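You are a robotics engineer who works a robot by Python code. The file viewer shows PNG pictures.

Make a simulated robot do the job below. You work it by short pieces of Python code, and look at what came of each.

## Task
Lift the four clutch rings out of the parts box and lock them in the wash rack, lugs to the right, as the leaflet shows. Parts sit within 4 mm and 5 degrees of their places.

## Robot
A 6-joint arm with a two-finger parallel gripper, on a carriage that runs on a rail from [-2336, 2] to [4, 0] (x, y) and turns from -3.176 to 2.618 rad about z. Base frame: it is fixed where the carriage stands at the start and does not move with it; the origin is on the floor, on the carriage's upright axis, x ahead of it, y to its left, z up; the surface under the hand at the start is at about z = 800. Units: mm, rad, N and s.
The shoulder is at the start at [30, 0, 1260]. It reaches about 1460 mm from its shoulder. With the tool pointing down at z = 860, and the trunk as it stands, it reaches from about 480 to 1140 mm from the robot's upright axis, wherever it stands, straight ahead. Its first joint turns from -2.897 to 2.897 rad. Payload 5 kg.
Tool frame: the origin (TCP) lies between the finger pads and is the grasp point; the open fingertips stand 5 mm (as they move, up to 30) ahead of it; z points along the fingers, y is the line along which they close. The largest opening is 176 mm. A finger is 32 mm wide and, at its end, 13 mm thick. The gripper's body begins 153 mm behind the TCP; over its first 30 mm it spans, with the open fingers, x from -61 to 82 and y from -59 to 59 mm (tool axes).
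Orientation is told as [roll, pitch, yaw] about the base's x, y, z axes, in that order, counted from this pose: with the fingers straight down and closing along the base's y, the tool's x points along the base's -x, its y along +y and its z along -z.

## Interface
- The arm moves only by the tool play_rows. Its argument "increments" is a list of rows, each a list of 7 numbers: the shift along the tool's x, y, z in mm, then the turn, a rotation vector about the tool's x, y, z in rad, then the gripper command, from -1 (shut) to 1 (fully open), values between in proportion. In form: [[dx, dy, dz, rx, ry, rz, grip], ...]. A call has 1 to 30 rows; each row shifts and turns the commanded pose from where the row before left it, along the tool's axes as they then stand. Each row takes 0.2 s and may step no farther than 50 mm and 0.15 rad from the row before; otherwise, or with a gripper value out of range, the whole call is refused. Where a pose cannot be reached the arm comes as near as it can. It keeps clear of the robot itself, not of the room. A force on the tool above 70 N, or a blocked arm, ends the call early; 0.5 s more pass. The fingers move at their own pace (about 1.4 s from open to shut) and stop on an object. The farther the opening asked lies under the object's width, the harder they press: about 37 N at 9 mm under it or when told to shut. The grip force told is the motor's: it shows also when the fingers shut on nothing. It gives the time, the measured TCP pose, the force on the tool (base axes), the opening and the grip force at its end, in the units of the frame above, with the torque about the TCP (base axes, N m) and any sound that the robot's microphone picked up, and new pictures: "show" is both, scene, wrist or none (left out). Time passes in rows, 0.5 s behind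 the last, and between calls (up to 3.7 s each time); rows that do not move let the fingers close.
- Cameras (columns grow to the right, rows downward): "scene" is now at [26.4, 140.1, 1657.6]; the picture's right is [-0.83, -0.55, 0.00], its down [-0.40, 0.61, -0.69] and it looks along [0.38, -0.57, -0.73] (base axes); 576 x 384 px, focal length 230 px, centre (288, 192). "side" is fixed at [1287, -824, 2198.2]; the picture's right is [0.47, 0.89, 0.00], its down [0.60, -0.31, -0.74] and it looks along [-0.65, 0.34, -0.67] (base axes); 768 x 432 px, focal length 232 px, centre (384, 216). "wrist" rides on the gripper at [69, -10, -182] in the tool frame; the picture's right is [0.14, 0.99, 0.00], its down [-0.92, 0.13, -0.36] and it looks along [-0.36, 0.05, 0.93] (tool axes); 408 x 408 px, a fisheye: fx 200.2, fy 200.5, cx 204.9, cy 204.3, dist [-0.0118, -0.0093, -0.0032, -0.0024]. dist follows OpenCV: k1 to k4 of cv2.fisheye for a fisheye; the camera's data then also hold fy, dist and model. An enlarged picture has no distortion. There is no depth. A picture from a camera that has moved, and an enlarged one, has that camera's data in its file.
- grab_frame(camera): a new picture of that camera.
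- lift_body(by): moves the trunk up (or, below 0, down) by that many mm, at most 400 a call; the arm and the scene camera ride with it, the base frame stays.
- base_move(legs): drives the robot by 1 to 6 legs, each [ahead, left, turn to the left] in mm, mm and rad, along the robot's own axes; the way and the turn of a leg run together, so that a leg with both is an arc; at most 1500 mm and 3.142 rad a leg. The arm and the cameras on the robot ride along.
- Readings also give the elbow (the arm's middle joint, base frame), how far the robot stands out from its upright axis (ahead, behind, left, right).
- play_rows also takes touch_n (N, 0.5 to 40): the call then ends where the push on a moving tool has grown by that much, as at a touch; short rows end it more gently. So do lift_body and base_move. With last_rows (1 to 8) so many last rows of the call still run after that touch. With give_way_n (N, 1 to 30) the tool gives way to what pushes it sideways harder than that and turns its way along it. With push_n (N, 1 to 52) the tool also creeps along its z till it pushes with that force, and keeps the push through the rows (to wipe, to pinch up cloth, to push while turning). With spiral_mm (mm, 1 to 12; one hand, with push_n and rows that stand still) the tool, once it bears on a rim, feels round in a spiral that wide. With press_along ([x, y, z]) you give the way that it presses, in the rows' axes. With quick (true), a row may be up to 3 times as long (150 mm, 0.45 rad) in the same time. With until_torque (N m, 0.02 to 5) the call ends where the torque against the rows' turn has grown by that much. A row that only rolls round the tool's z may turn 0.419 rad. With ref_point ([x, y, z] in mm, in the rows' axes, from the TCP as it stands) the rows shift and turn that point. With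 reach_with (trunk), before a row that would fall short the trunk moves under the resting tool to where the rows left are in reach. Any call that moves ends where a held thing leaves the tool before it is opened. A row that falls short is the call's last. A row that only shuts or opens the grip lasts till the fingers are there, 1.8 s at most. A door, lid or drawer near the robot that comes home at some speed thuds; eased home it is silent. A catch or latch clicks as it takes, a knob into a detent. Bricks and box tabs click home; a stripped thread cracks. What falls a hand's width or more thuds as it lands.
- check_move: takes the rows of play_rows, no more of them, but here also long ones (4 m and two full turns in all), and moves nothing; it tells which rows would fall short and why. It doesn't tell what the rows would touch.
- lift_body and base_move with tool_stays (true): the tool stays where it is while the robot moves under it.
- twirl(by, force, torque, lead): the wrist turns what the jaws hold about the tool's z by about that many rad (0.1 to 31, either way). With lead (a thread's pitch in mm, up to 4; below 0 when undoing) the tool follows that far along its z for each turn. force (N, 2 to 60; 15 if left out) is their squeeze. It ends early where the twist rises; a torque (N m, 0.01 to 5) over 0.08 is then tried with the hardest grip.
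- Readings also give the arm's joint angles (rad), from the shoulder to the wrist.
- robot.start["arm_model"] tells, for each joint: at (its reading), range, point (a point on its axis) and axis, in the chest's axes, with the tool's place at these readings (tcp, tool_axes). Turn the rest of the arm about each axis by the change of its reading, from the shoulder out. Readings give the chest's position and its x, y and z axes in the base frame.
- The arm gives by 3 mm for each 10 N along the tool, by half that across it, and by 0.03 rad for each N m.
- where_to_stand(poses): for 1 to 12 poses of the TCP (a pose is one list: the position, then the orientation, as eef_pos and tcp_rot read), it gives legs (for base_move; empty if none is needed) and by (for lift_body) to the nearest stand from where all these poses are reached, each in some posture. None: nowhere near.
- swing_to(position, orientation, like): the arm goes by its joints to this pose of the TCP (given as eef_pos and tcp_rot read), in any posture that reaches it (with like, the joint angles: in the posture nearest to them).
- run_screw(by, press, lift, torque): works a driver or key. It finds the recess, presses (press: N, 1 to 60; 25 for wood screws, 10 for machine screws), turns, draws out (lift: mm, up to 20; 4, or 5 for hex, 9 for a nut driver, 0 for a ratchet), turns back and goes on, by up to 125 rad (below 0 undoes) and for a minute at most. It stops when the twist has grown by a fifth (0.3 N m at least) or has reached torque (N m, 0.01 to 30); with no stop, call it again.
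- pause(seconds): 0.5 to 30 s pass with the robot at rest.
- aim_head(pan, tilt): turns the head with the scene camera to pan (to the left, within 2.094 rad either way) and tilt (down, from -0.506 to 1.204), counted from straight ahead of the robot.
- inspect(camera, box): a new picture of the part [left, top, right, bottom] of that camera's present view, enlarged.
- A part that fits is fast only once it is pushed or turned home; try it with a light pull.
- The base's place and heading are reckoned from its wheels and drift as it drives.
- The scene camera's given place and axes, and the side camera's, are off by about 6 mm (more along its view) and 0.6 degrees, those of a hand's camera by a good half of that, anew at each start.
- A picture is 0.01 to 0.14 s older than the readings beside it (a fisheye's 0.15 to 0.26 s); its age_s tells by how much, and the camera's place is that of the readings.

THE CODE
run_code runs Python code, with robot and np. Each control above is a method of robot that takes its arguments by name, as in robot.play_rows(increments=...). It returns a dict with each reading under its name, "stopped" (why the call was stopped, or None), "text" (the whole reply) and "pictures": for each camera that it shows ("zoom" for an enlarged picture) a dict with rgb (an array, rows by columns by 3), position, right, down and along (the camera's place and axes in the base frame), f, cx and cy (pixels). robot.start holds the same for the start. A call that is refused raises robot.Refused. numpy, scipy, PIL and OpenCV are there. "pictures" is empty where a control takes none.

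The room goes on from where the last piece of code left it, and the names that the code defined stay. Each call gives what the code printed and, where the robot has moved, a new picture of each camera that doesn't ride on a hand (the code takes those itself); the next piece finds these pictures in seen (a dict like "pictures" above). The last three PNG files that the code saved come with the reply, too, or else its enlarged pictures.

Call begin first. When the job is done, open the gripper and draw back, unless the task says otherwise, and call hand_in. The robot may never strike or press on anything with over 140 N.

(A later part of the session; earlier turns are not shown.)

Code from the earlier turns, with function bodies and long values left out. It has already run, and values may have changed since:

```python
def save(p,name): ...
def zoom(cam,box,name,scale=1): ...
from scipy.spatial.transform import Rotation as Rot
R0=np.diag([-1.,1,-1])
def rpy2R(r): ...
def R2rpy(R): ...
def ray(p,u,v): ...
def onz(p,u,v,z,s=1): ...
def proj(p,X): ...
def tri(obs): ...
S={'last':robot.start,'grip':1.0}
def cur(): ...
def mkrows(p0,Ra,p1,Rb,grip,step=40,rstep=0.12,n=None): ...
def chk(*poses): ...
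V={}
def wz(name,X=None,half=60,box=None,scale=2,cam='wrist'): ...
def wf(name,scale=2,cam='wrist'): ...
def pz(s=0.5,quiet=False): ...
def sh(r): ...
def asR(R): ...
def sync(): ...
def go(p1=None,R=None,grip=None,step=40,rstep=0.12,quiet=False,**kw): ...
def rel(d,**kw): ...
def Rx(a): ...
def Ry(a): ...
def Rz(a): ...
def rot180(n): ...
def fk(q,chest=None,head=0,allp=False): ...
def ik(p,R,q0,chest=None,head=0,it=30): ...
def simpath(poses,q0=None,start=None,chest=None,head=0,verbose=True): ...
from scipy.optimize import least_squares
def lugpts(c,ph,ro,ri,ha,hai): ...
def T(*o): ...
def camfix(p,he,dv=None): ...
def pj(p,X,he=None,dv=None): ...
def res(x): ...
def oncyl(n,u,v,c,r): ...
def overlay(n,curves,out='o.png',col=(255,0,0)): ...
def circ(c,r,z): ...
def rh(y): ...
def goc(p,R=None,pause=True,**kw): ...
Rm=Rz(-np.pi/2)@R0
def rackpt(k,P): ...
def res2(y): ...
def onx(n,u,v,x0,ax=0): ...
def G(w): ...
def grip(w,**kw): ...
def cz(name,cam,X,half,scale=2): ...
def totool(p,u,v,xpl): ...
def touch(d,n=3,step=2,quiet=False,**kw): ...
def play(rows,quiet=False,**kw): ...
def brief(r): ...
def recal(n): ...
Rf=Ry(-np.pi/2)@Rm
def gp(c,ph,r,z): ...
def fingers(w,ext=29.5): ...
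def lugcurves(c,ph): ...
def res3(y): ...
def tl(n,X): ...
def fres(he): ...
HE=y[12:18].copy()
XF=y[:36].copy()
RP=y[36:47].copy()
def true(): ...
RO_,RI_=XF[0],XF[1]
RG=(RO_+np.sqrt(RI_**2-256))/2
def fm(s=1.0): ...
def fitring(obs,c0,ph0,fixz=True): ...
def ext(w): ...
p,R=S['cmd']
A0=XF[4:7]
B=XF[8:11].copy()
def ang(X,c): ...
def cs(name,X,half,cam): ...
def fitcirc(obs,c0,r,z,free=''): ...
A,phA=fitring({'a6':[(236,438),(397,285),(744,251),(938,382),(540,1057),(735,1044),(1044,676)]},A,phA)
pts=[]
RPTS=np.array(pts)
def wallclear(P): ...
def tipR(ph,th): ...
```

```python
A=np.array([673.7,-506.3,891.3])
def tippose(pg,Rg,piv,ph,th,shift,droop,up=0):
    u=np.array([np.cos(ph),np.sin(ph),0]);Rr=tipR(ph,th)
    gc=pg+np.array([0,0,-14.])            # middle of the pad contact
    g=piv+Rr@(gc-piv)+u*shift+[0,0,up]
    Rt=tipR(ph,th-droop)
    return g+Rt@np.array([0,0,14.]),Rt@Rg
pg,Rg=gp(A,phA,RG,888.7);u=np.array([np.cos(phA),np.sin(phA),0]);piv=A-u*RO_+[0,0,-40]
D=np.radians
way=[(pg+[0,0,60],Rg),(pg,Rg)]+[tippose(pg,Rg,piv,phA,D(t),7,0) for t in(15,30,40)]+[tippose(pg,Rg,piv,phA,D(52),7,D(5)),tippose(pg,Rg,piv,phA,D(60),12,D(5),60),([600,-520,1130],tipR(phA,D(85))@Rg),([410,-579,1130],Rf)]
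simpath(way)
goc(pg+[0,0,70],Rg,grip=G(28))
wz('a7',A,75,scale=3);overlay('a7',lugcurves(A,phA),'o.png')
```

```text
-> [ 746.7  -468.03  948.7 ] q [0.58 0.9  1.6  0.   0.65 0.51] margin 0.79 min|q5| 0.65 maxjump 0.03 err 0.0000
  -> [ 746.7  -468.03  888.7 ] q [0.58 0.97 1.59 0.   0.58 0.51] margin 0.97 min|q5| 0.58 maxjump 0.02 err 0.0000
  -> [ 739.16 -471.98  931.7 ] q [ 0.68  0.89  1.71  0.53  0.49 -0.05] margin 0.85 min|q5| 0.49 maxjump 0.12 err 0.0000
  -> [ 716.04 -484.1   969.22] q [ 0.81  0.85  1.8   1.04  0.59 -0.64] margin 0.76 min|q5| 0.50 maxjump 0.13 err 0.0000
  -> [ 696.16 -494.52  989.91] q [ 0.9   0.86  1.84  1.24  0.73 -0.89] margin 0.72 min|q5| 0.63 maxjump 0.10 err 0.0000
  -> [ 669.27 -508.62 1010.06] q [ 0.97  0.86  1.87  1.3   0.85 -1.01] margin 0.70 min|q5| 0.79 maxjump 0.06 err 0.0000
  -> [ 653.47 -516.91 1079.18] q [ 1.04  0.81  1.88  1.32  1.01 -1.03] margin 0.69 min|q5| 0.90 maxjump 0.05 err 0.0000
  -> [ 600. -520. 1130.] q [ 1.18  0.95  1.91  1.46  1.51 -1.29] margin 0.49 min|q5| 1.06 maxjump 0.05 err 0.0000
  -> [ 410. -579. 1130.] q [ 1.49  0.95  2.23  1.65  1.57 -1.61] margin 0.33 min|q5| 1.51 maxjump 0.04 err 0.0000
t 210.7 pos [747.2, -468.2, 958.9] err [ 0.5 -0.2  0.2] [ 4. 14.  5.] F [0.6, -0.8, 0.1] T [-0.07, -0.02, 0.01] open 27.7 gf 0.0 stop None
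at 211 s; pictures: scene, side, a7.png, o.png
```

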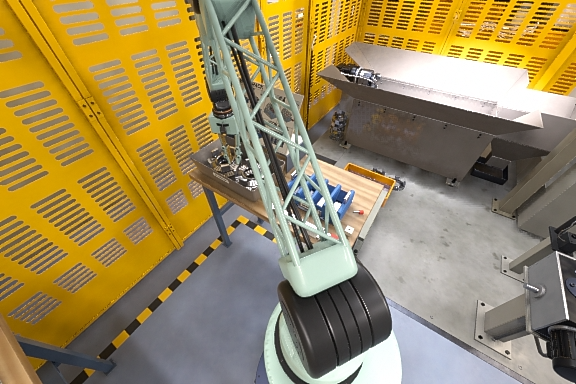

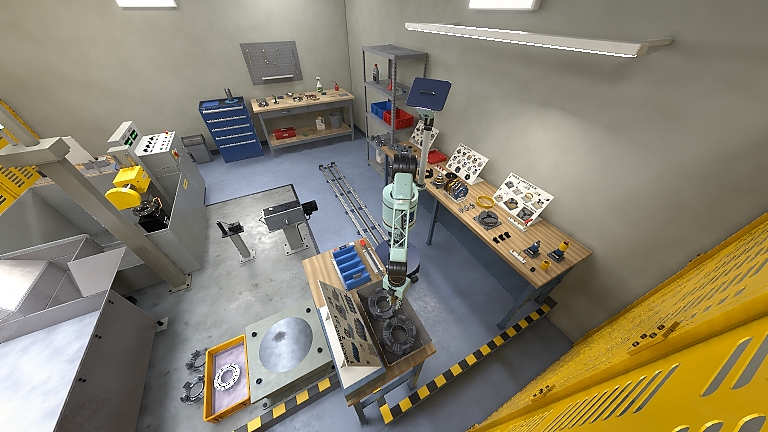

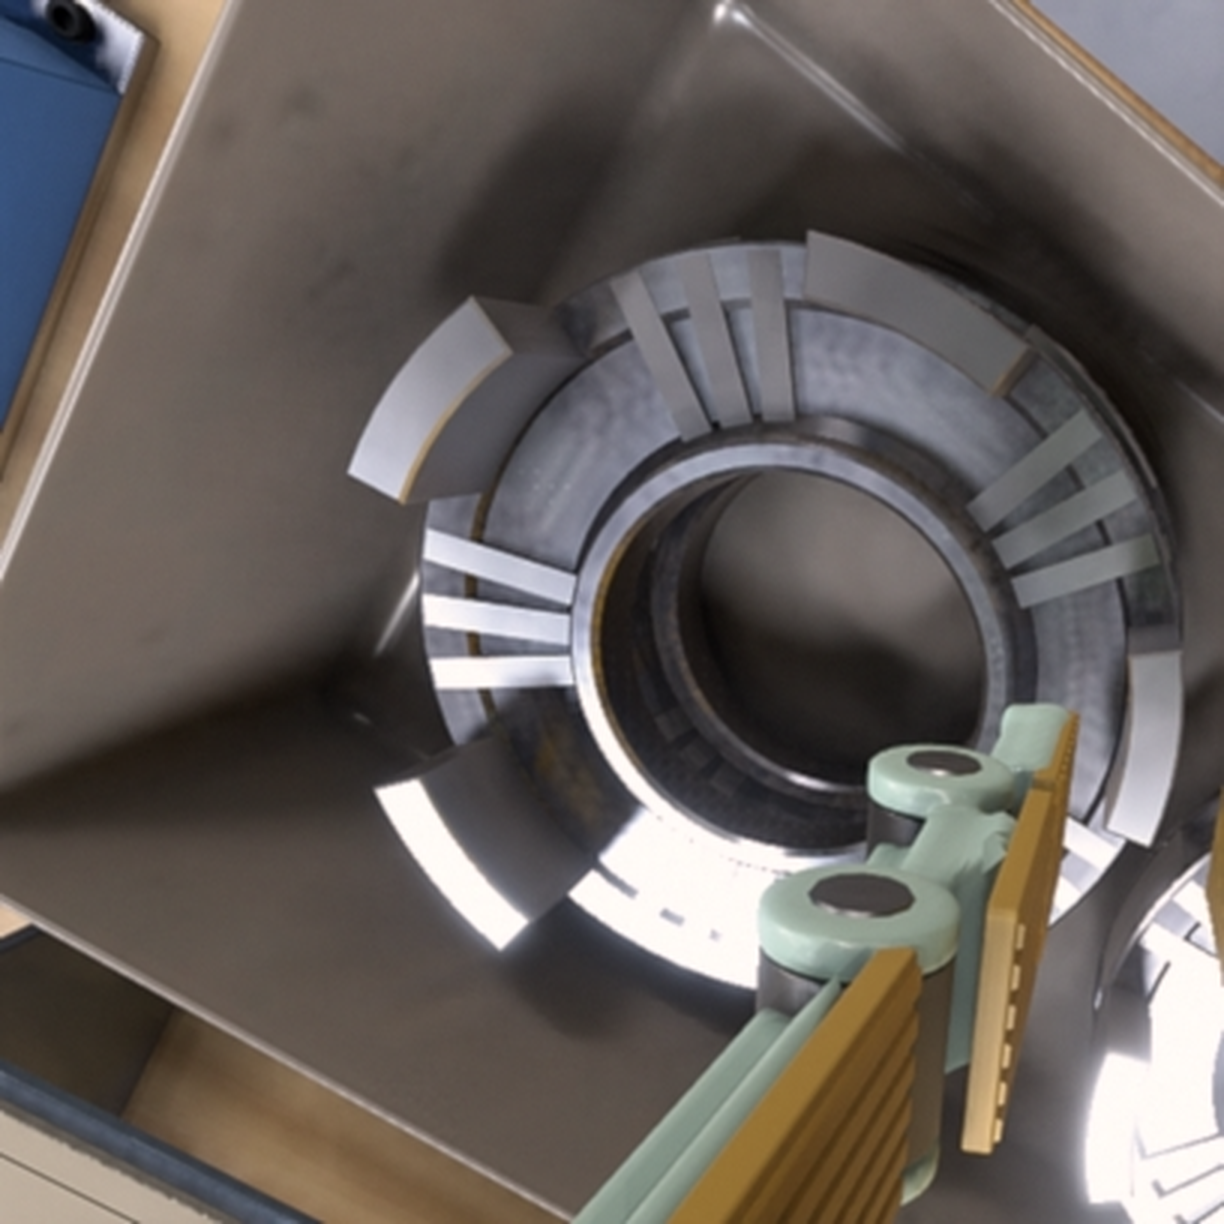

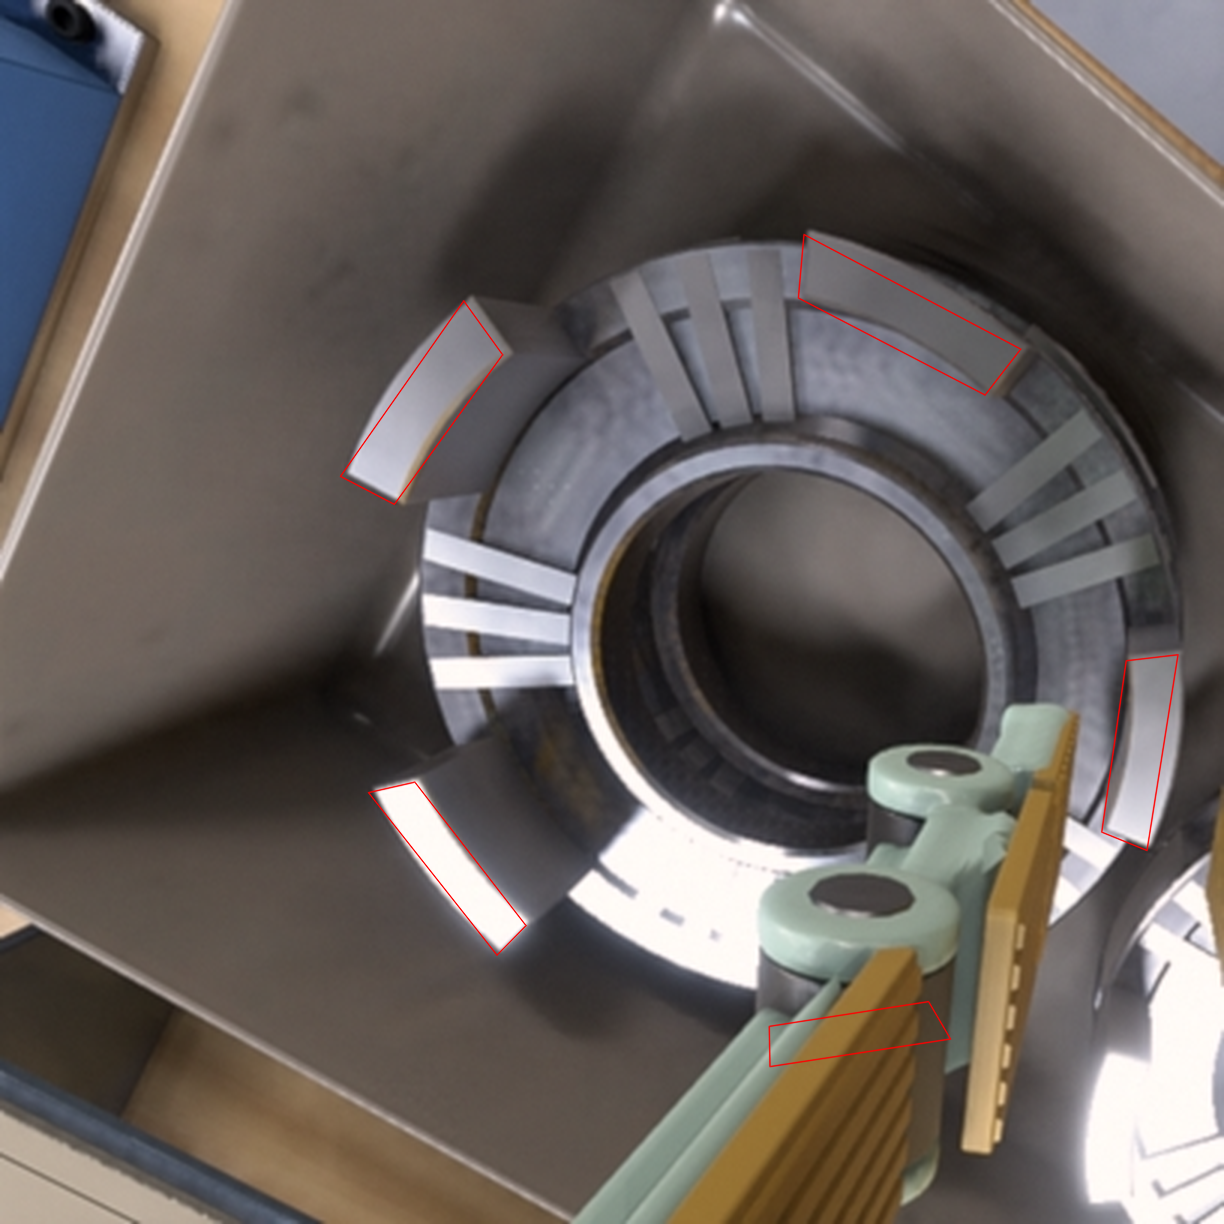

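```python
A=np.array([674.2,-505.7,891.3])
pg,Rg=gp(A,phA,RG,888.7);piv=A-u*RO_+[0,0,-40]
goc(pg+[0,0,12],Rg,step=10)
r=touch([0,0,-16],3,2)
go([pg[0],pg[1],S['cmd'][0][2]+1.3],step=5,quiet=True);pz(0.5)
pg=S['cmd'][0].copy();print(pg)
grip(17);grip(None);fm()
def follow(way,quiet=True,**kw):
    p0,Ra=S['cmd'];rows=[]
    ok,q=simpath(way,verbose=False)
    if not ok: simpath(way);raise RuntimeError('path')
    for p1,Rb in way:
        rows+=mkrows(p0,Ra,p1,Rb,S['grip'],step=kw.get('step',12),rstep=kw.get('rstep',0.05));p0,Ra=np.array(p1,float),Rb
    r=play(rows,quiet=quiet)
    if r['stopped'] or 'out of reach' in r['text']: raise RuntimeError('stopped')
    return r
def ft(s=0.7):
    r=pz(s,True);p,R=cur();F=np.array(r['wrist_force']);T_=np.array(r['ft_torque'])
    print('  F',F,'Ftool',R.T@F,'Ttool',R.T@T_,'open',r['opening'],'err',np.round(p-S['cmd'][0],1),np.round(R.T@Rot.from_matrix(R@S['cmd'][1].T).as_rotvec()*1000));return r
def sft(t): return 7*min(1,max(0,(t-3)/12))
for a,b in((0,6),(6,15),(15,30)):
    follow([tippose(pg,Rg,piv,phA,D(t),sft(t),0) for t in np.arange(a+1.5,b+.1,1.5)]);ft()
wz('k6',piv+u*60+[0,0,30],75,scale=3);cz('s1','side',A+[0,0,30],28,1.6)
```

```text
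t 212.8 pos [748.0, -468.6, 900.2] err [ 0.8 -1.2 -0.5] [1. 2. 4.] F [0.6, -0.1, -0.3] T [0.04, 0.05, -0.02] open 27.7 gf 0.1 stop None
t 215.6 pos [747.5, -467.7, 887.5] err [ 0.3 -0.3 -0.2] [-1.  3.  6.] F [0.4, -1.3, 0.4] T [-0.05, 0.0, -0.03] open 27.7 gf 0.1 stop stopped in row 8: the force on the tool changed by as much as was aske
pause [747.7, -467.3, 888.2] [0.0, -0.001, -1.085] [-0.3, 0.3, 0.4] [0.02, 0.04, -0.03] 27.7 0.0
[ 747.2  -467.43  888.99]
t 217.2 pos [747.9, -467.6, 888.3] err [ 0.7 -0.2 -0.7] [-1. -0.  3.] F [0.5, -0.3, -0.3] T [-0.04, -0.01, 0.01] open 16.6 gf 0.1 stop None
    ['mean force: [-0.09, -0.32, -0.12]']
t 217.8 pos [748.0, -467.6, 888.2] err [ 0.8 -0.2 -0.8] [-1. -0.  3.] F [-0.6, -0.3, -0.3] T [-0.06, -0.06, -0.09] open 13.8 gf 36.8 stop None
    ['mean force: [0.11, 0.27, 0.27]']
  mean F [0.8, -0.3, 0.8] T [0.17, 0.14, -0.01] open 13.6 gf 37.1 pos [ 747.73 -466.3   886.99] rot [-0.002, 0.001, -1.086]
  F [ -1.6  -0.4 -11. ] Ftool [ 0.36 -2.71 10.78] Ttool [-0.04  0.07 -0.  ] open 13.6 err [ 0.4 -1.5 -3.5] [ 3.  3. -2.]
  F [ -1.4   0.1 -10.5] Ftool [ 0.76 -3.84  9.84] Ttool [0.18 0.05 0.06] open 13.6 err [ 2.4  0.7 -3.9] [ 3. -2.  1.]
  F [ 1.   0.  -8.8] Ftool [-0.49 -3.59  8.08] Ttool [0.19 0.08 0.02] open 13.6 err [ 2.3 -0.  -2.6] [6. 3. 1.]
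at 226 s; pictures: scene, side, k6.png, s1.png
```

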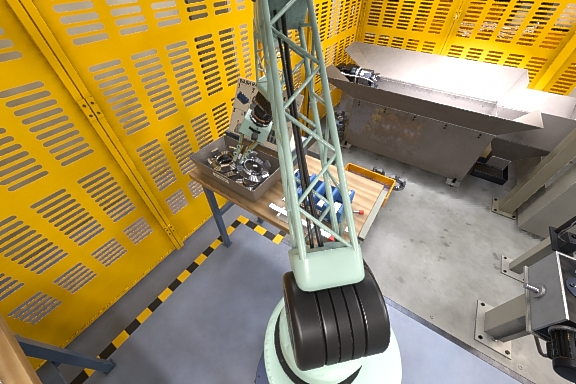

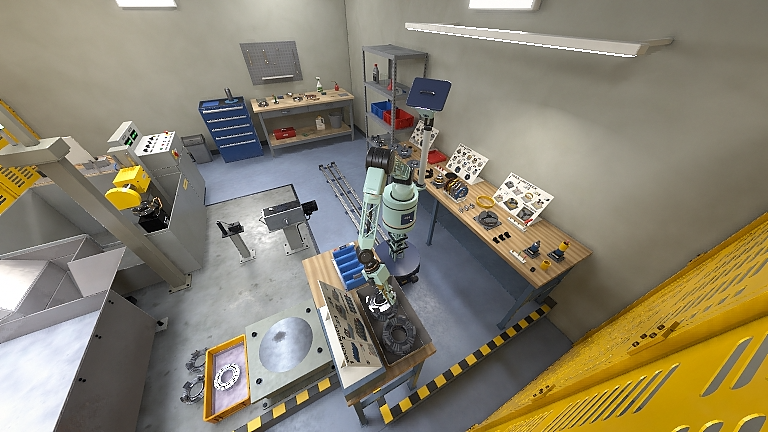

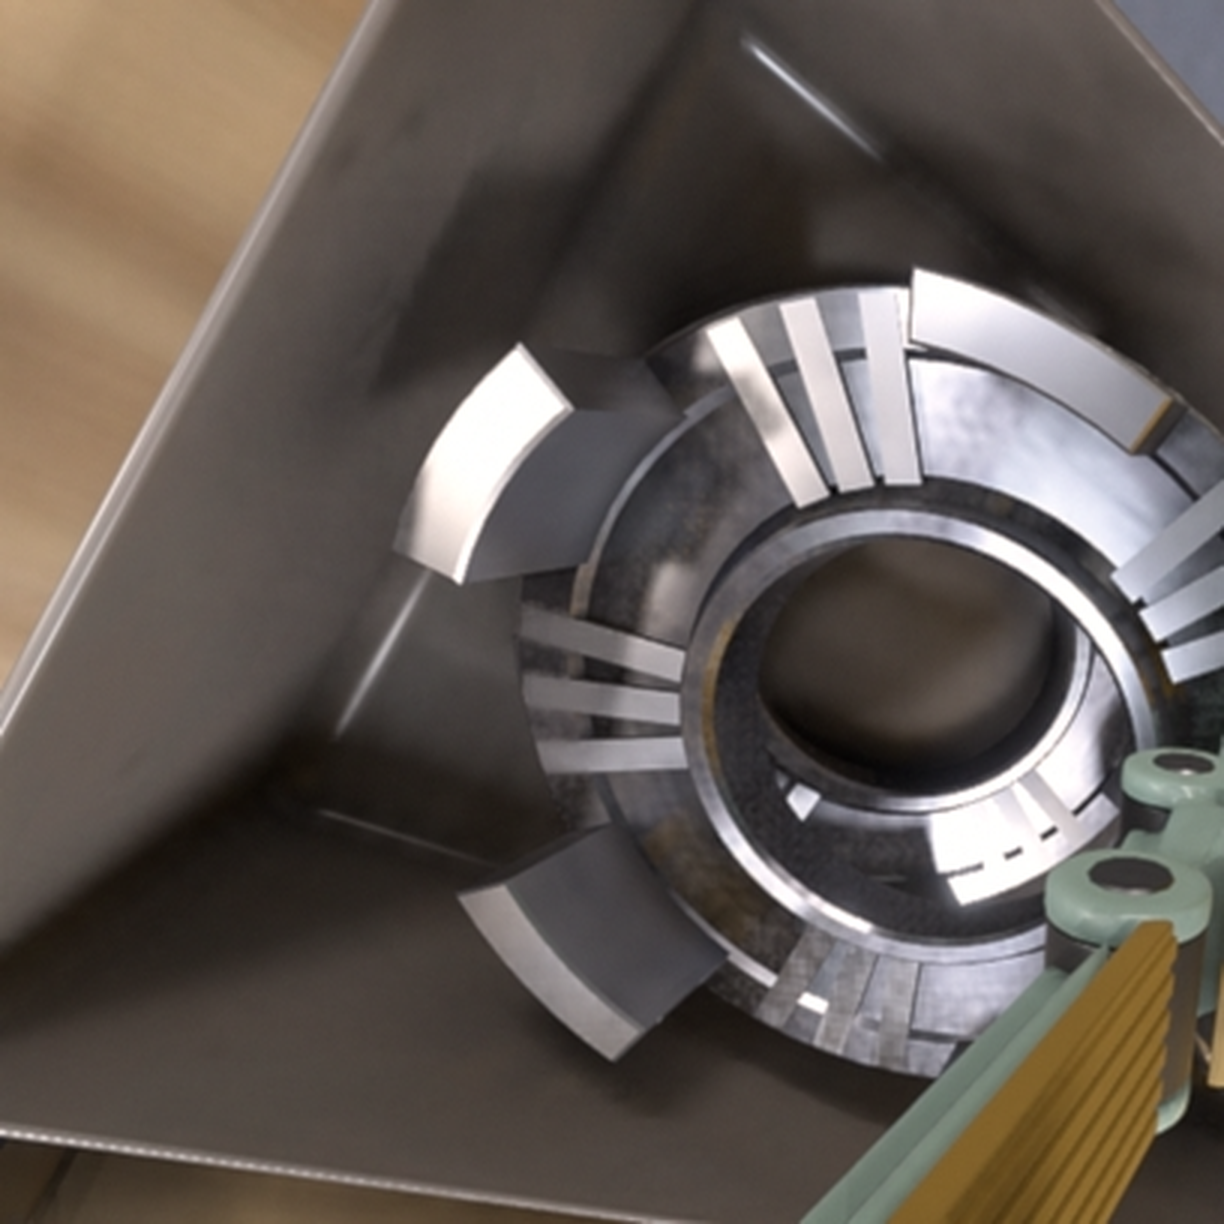

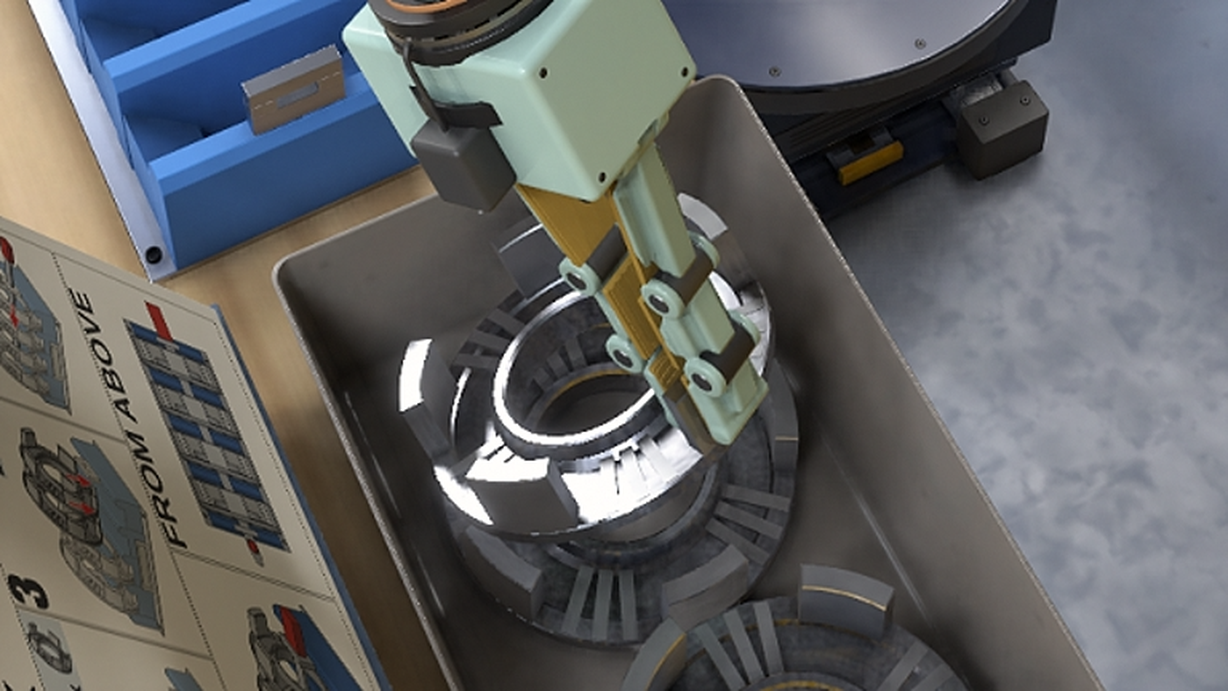

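```python
L0=lugpts([0,0,0],0,*XF[:4]).reshape(-1,3)
def fit6(obs,c0,R0_):
    def f(x):
        L=L0@(Rot.from_rotvec(x[3:]).as_matrix()@R0_).T+x[:3];out=[]
        for n,pts in obs.items():
            U=pj(V[n],L)
            for uv in pts:
                d=U-uv;out+=list(d[np.argmin((d**2).sum(1))])
        return np.array(out)
    s=least_squares(f,np.r_[c0,0,0,0],loss='soft_l1',f_scale=3,x_scale=[1,1,1,.01,.01,.01]);R=Rot.from_rotvec(s.x[3:]).as_matrix()@R0_
    n=list(obs)[0];Rt=V[n]['tcp'][1];t0=tl(n,[0,0,0])
    Rrel=Rt.T@R;print('centre',s.x[:3],'axis',R[:,2],'tilt %.1f'%np.degrees(np.arccos(R[2,2])),'rms %.1f'%np.sqrt(np.mean(s.fun**2)),'| in tool: c',Rt.T@(s.x[:3]-t0),'rot deg',np.degrees(Rot.from_matrix(Rrel@RREL.T).as_rotvec()))
    return s.x[:3],R
RREL=Rm.T   # ring frame (lug 0 along x, z = lug direction) in the tool frame for the nominal grip
def ringnom(n):
    Rt=V[n]['tcp'][1];return tl(n,[0,-RG,-2.5]),Rt@RREL
c,R=fit6({'k6':[(520,343),(393,547),(574,408),(461,585),(914,267),(910,341),(1172,399),(1138,455),(458,895),(505,884),(614,1060),(644,1028)]},*ringnom('k6'))
pv=c+R@[-RO_,0,-40];print('pivot',pv,'shift',(pv-piv)@u,'wall',wallclear(RPTS@R.T+c))
follow([tippose(pg,Rg,piv,phA,D(t),7,0) for t in np.arange(31.5,40.1,1.5)]);ft()
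for a,b in((40,46),(46,52)):
    follow([tippose(pg,Rg,piv,phA,D(t),7,D((t-40)/12*6)) for t in np.arange(a+1,b+.1,1)]);ft()
cz('s1','side',A+[0,0,60],28,1.6);wz('k7',S['cmd'][0]+S['cmd'][1]@[0,-RG,0],85,scale=3)
```

```text
centre [ 655.38 -517.82  929.28] axis [-0.42 -0.23  0.88] tilt 28.8 rms 2.3 | in tool: c [ -0.19 -81.3   -2.98] rot deg [0.93 0.41 0.16]
pivot [ 603.26 -544.35  851.58] shift 7.866274866647703 wall [ 21.1  243.61  42.27  30.13]
  F [ 1.   0.6 -8.5] Ftool [ 0.13 -4.41  7.36] Ttool [ 0.05 -0.17 -0.16] open 13.6 err [ 2.   0.5 -1.9] [ 5. -9. -0.]
  F [ 3.5  0.3 -6.2] Ftool [-1.37 -1.85  6.74] Ttool [-0.03  0.01 -0.12] open 13.6 err [ 1.5 -0.8 -1.8] [ 1.  2. -4.]
  F [ -0.2   0.3 -16.1] Ftool [  0.26 -11.67  11.1 ] Ttool [-0.26  0.12  0.14] open 13.6 err [ 2.  -0.4 -4.3] [-5.  1.  7.]
at 233 s; pictures: scene, side, s1.png, k7.png
```

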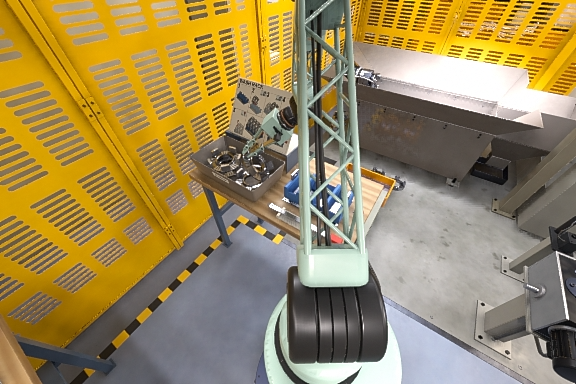

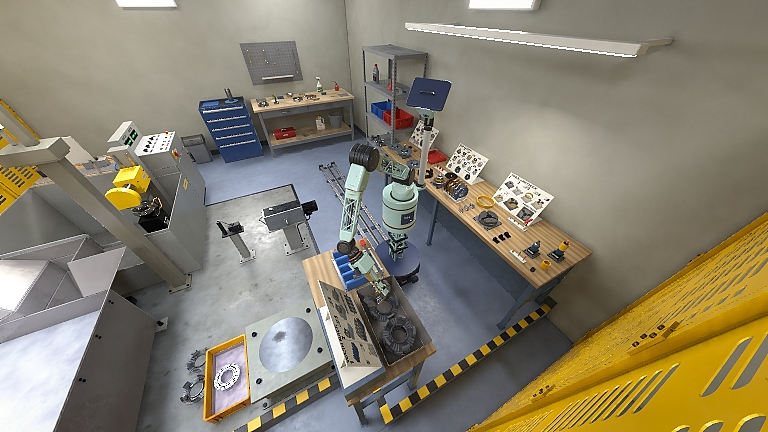

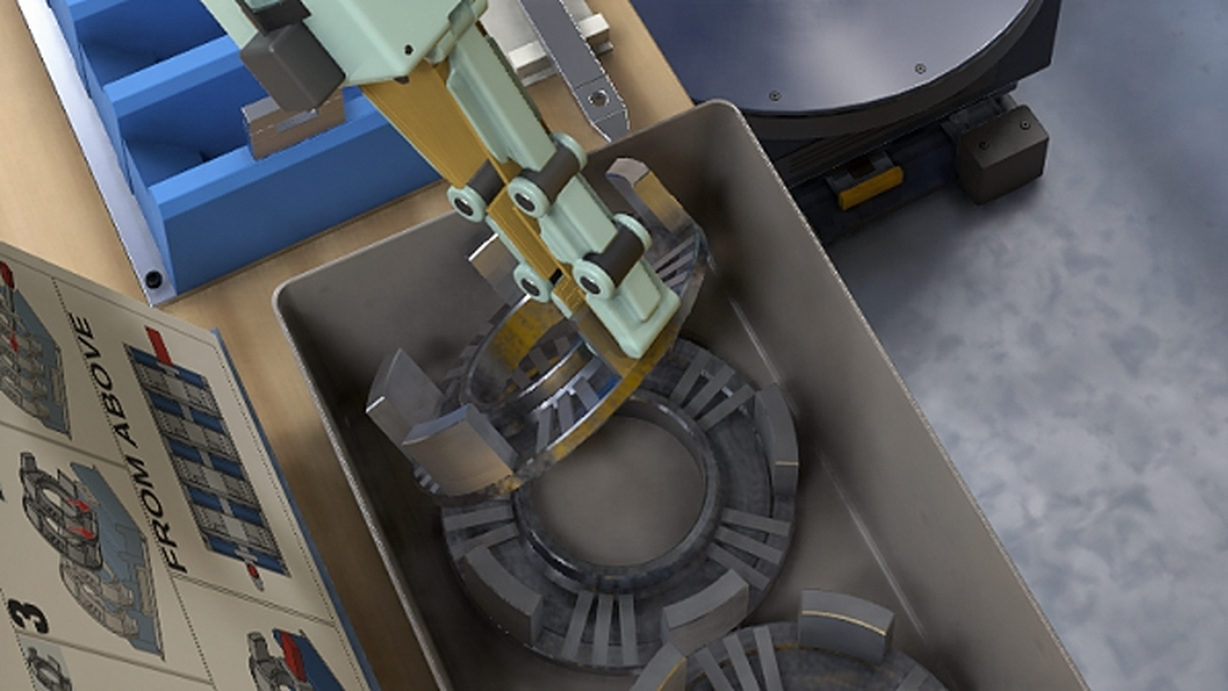

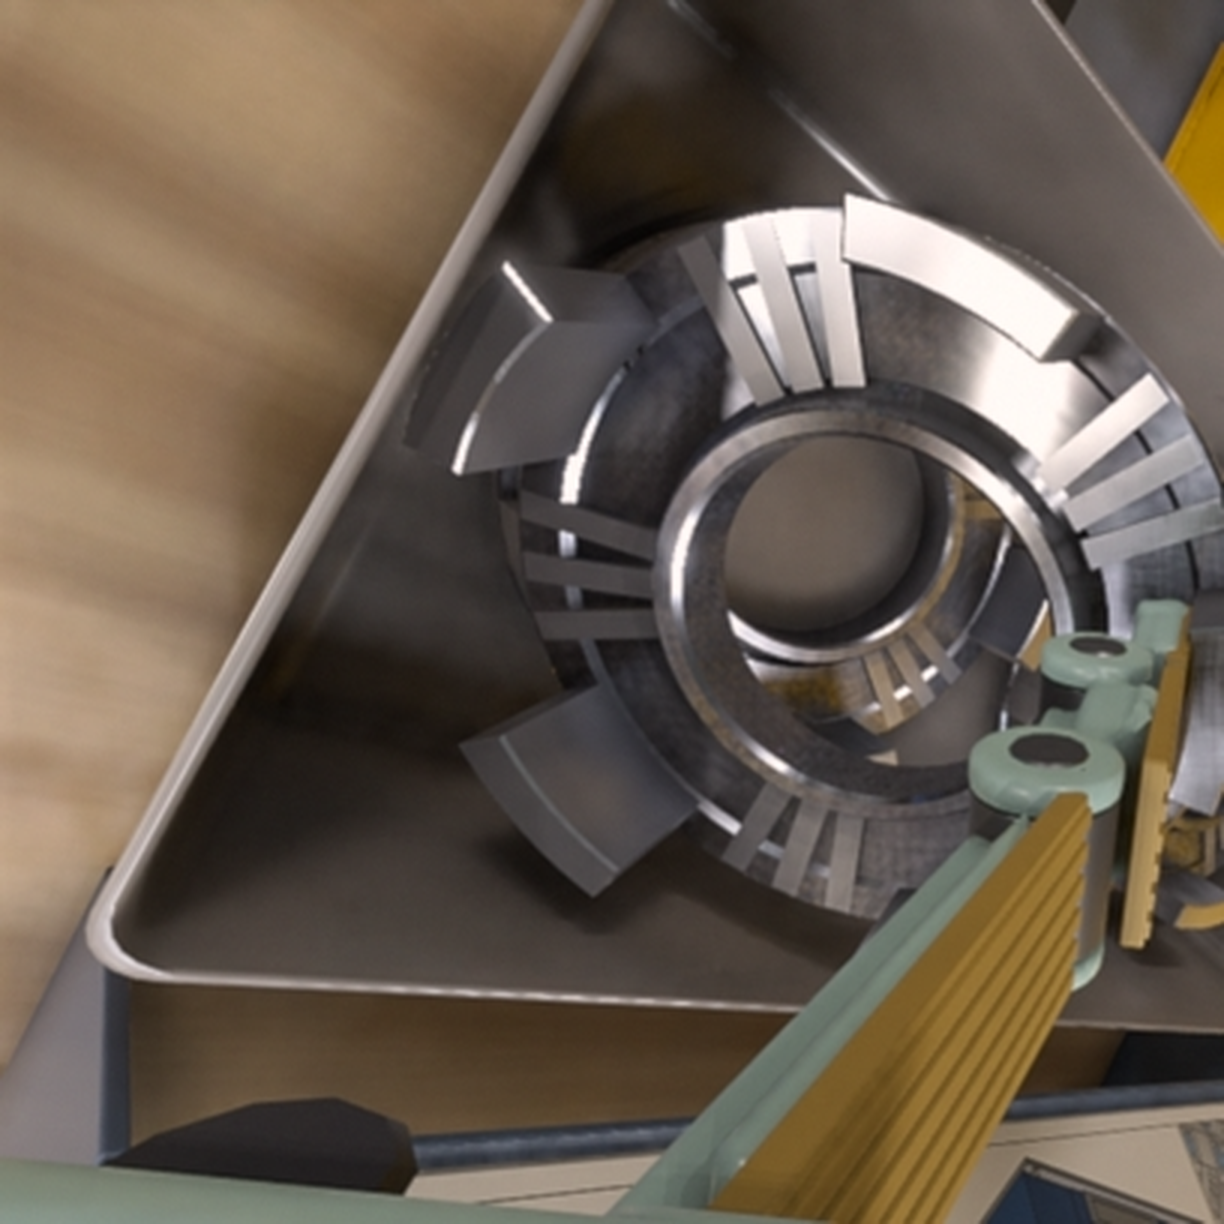

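```python
c,R=fit6({'k7':[(503,261),(403,442),(553,321),(458,474),(846,194),(844,257),(1079,311),(1041,361),(459,746),(503,734),(594,897),(622,870)]},*ringnom('k7'))
pv=c+R@[-RO_,0,-40];print('pivot',pv,'shift',(pv-piv)@u,'wall',wallclear(RPTS@R.T+c))
for i in range(3):
    follow([tippose(pg,Rg,piv,phA,D(52+(i+1)),7+(i+1),D(6),4*(i+1))],step=2);r=ft()
    if abs(r['opening']-13.6)>1.5:break
```

```text
centre [ 623.94 -533.37  944.29] axis [-0.65 -0.38  0.66] tilt 49.0 rms 1.9 | in tool: c [ -0.49 -82.67   3.92] rot deg [-2.69  2.02  0.04]
pivot [ 598.1  -544.41  851.19] shift 3.272509493156098 wall [  2.72 283.88  62.58  20.51]
  F [ -0.3  -0.4 -19.8] Ftool [ -0.34 -14.99  12.94] Ttool [-0.55  0.02  0.  ] open 14.3 err [ 3.2 -1.3 -3.8] [-16.   2.   7.]
  F [  1.   -1.3 -18.9] Ftool [ -1.62 -13.94  12.77] Ttool [-0.64 -0.2  -0.14] open 14.3 err [ 2.5 -1.2  1.1] [-6.  1. -1.]
  F [ -0.9   0.  -18.8] Ftool [  0.36 -14.66  11.8 ] Ttool [-0.49  0.05  0.09] open 14.3 err [ 1.9  0.1 -0.8] [4. 3. 1.]
at 238 s; pictures: scene, side
```

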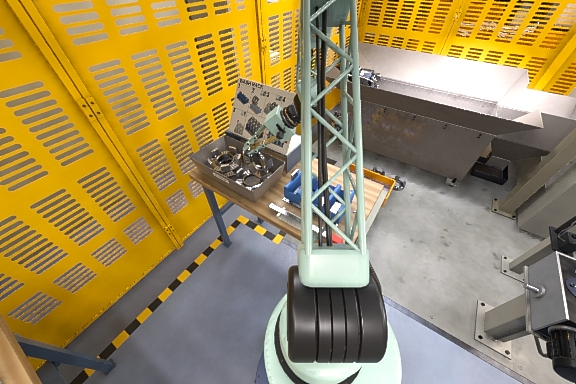

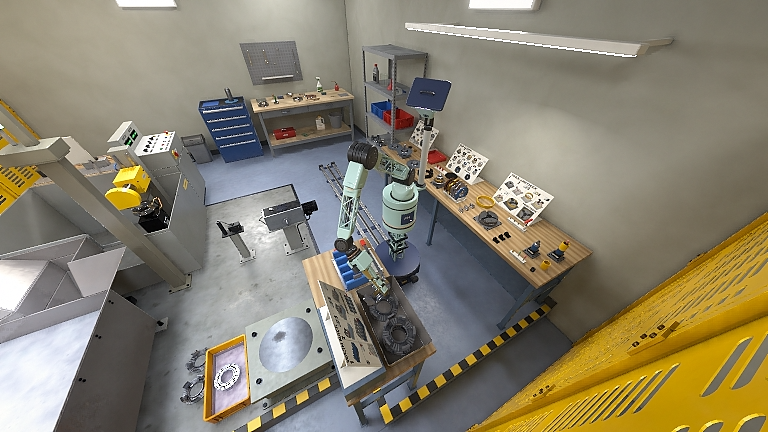

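```python
p=S['cmd'][0];print(p)
follow([([p[0],p[1],1070],tipR(phA,D(66))@Rg),([p[0],p[1],1115],tipR(phA,D(90))@Rg)],step=6,rstep=0.035);ft()
follow([([560,-540,1125],Rf),([415,-579.7,1125],Rf)],step=15,rstep=0.05);ft()
wz('k8',S['cmd'][0]+S['cmd'][1]@[0,-RG+12,0],85,scale=3);cz('s1','side',[400,-579,1000],35,1.6);wf('w9')
```

```text
[ 664.9  -510.58 1026.2 ]
  F [  1.1  -0.2 -20.3] Ftool [ -0.67 -20.29   1.1 ] Ttool [ 0.55 -0.01  0.02] open 13.6 err [ 1.2 -0.5 -0.9] [11. -0. -1.]
  F [  0.9  -1.2 -19.2] Ftool [ -1.22 -19.19   0.99] Ttool [ 0.56 -0.14 -0.11] open 13.6 err [ 0.6 -1.3  0.4] [ 5. -0.  1.]
at 249 s; pictures: scene, side, k8.png, s1.png, w9.png
```

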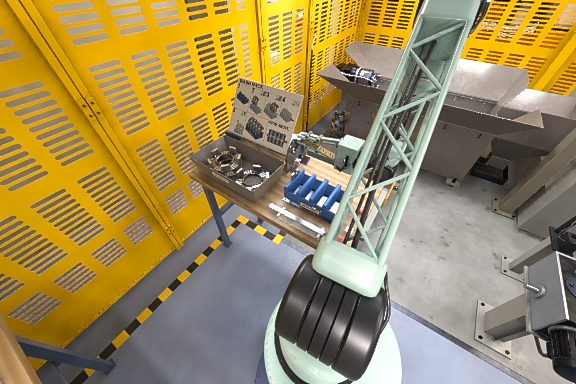

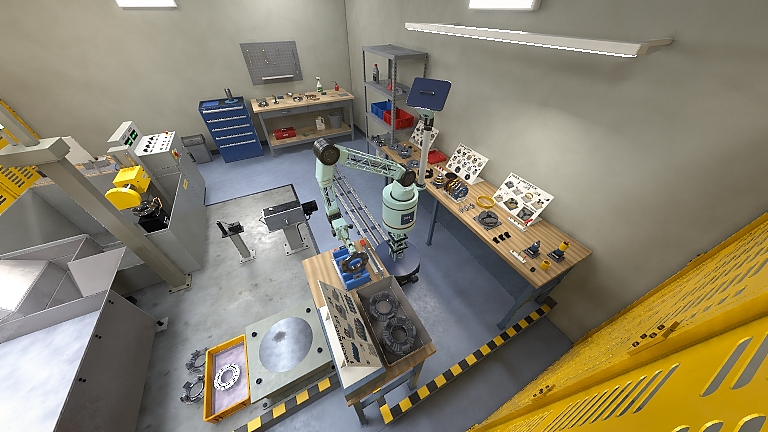

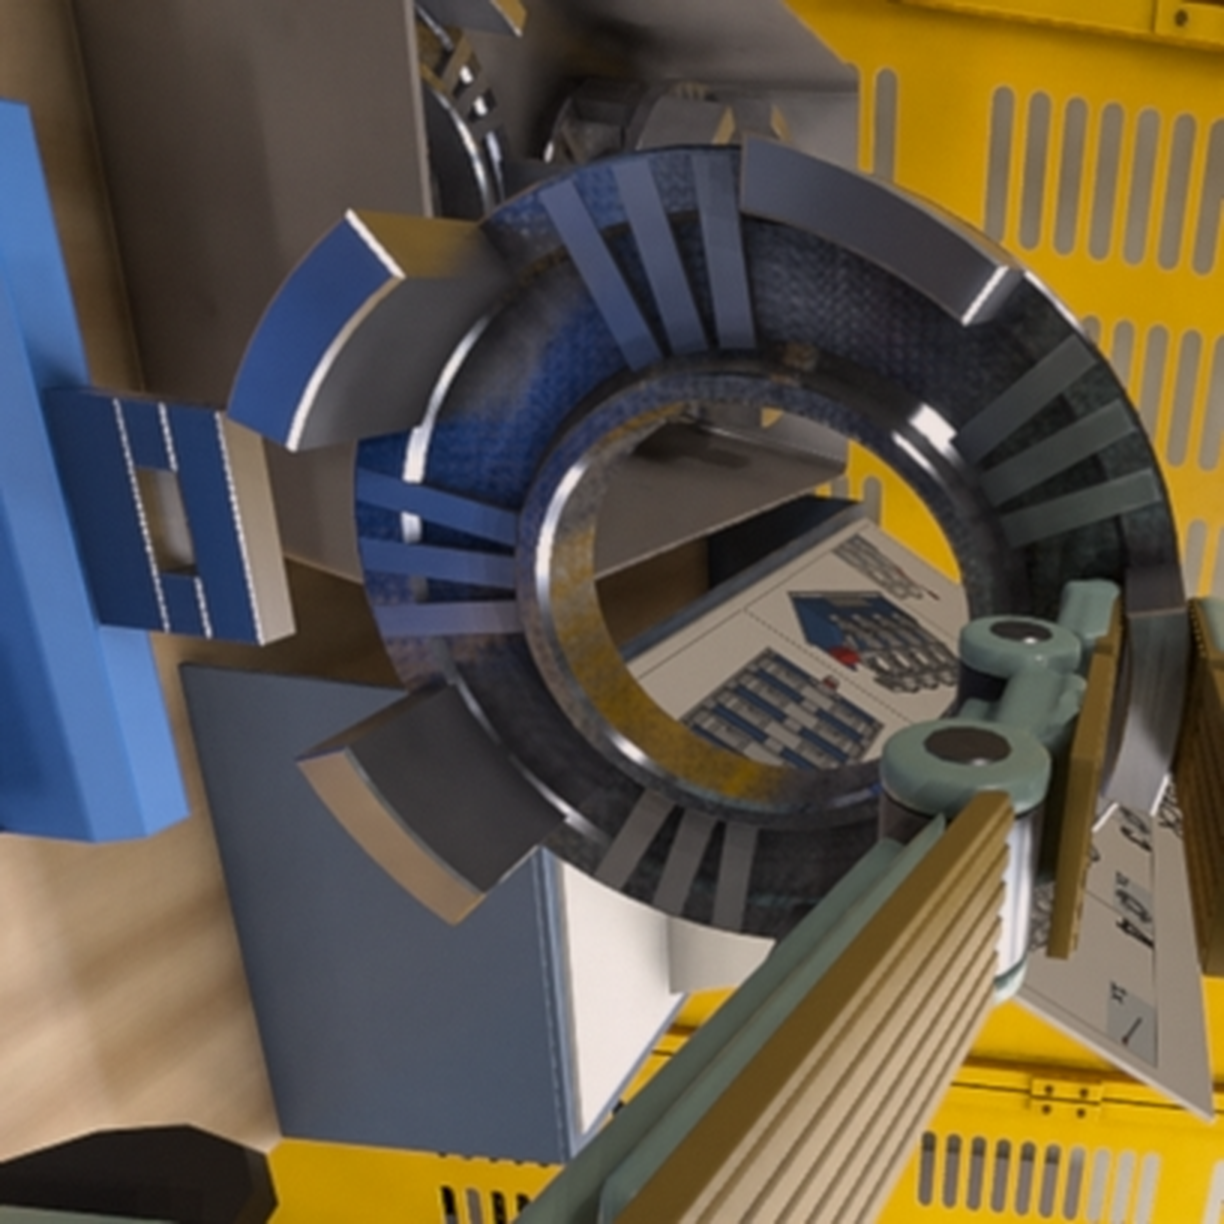

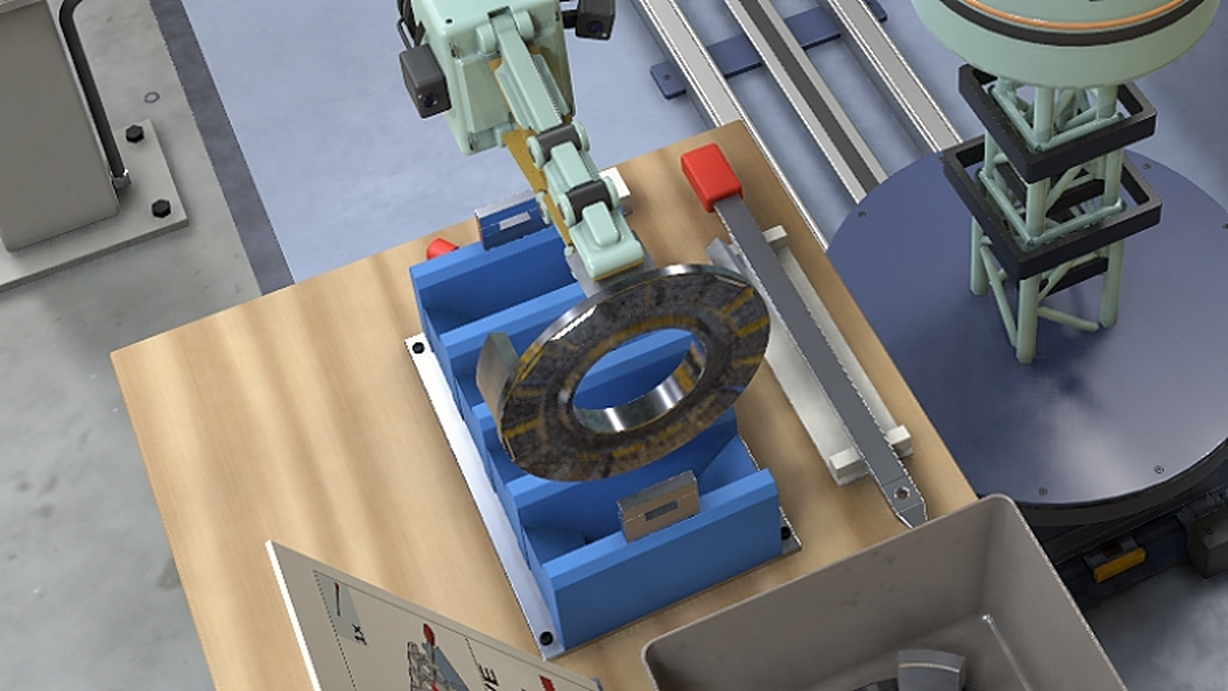

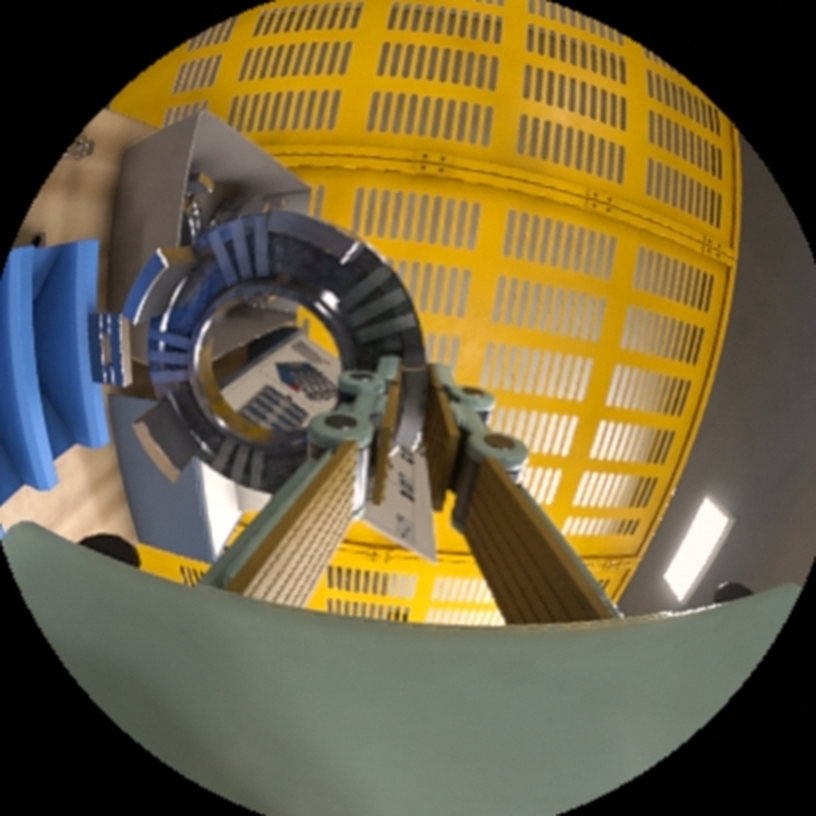

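```python
c,R=fit6({'k8':[(349,209),(227,414),(404,276),(291,451),(745,135),(740,208),(1008,265),(965,324),(298,761),(350,747),(453,924),(486,894),(1129,612),(1186,607),(1154,815),(1097,832)]},*ringnom('k8'))
print(R)
def rackcurves():
    out=[]
    for k in '01234RL': out.append([rackpt(k+s,RP) for s in('Nm','Np','Fp','Fm','Nm')])
    return out
def ringcurves(c,R):
    L=(L0@R.T+c).reshape(5,4,3);out=[L[k][[0,1,3,2,0]] for k in range(5)]
    return out
def rc(c,R,r,z): return circ([0,0],r,z)@R.T+c
overlay('k8',rackcurves()[3:5]+rackcurves()[6:]+ringcurves(c,R)+[rc(c,R,RO_,-33.5),rc(c,R,44.1,-40),rc(c,R,44.1,-24)],'o.png')
cz('s2','scene',[410,-579,1000],26,2.5)
overlay('s2',[rc(c,R,RO_,-40),rc(c,R,RO_,0)]+rackcurves(),'o2.png')
```

```text
centre [ 416.26 -581.35 1042.84] axis [-1.   -0.03  0.01] tilt 89.4 rms 6.8 | in tool: c [ -0.87 -81.42  -0.1 ] rot deg [0.31 1.81 0.11]
[[ 0.01 -0.03 -1.  ]
 [-0.    1.   -0.03]
 [ 1.    0.    0.01]]
at 249 s; pictures: o.png, s2.png, o2.png
```

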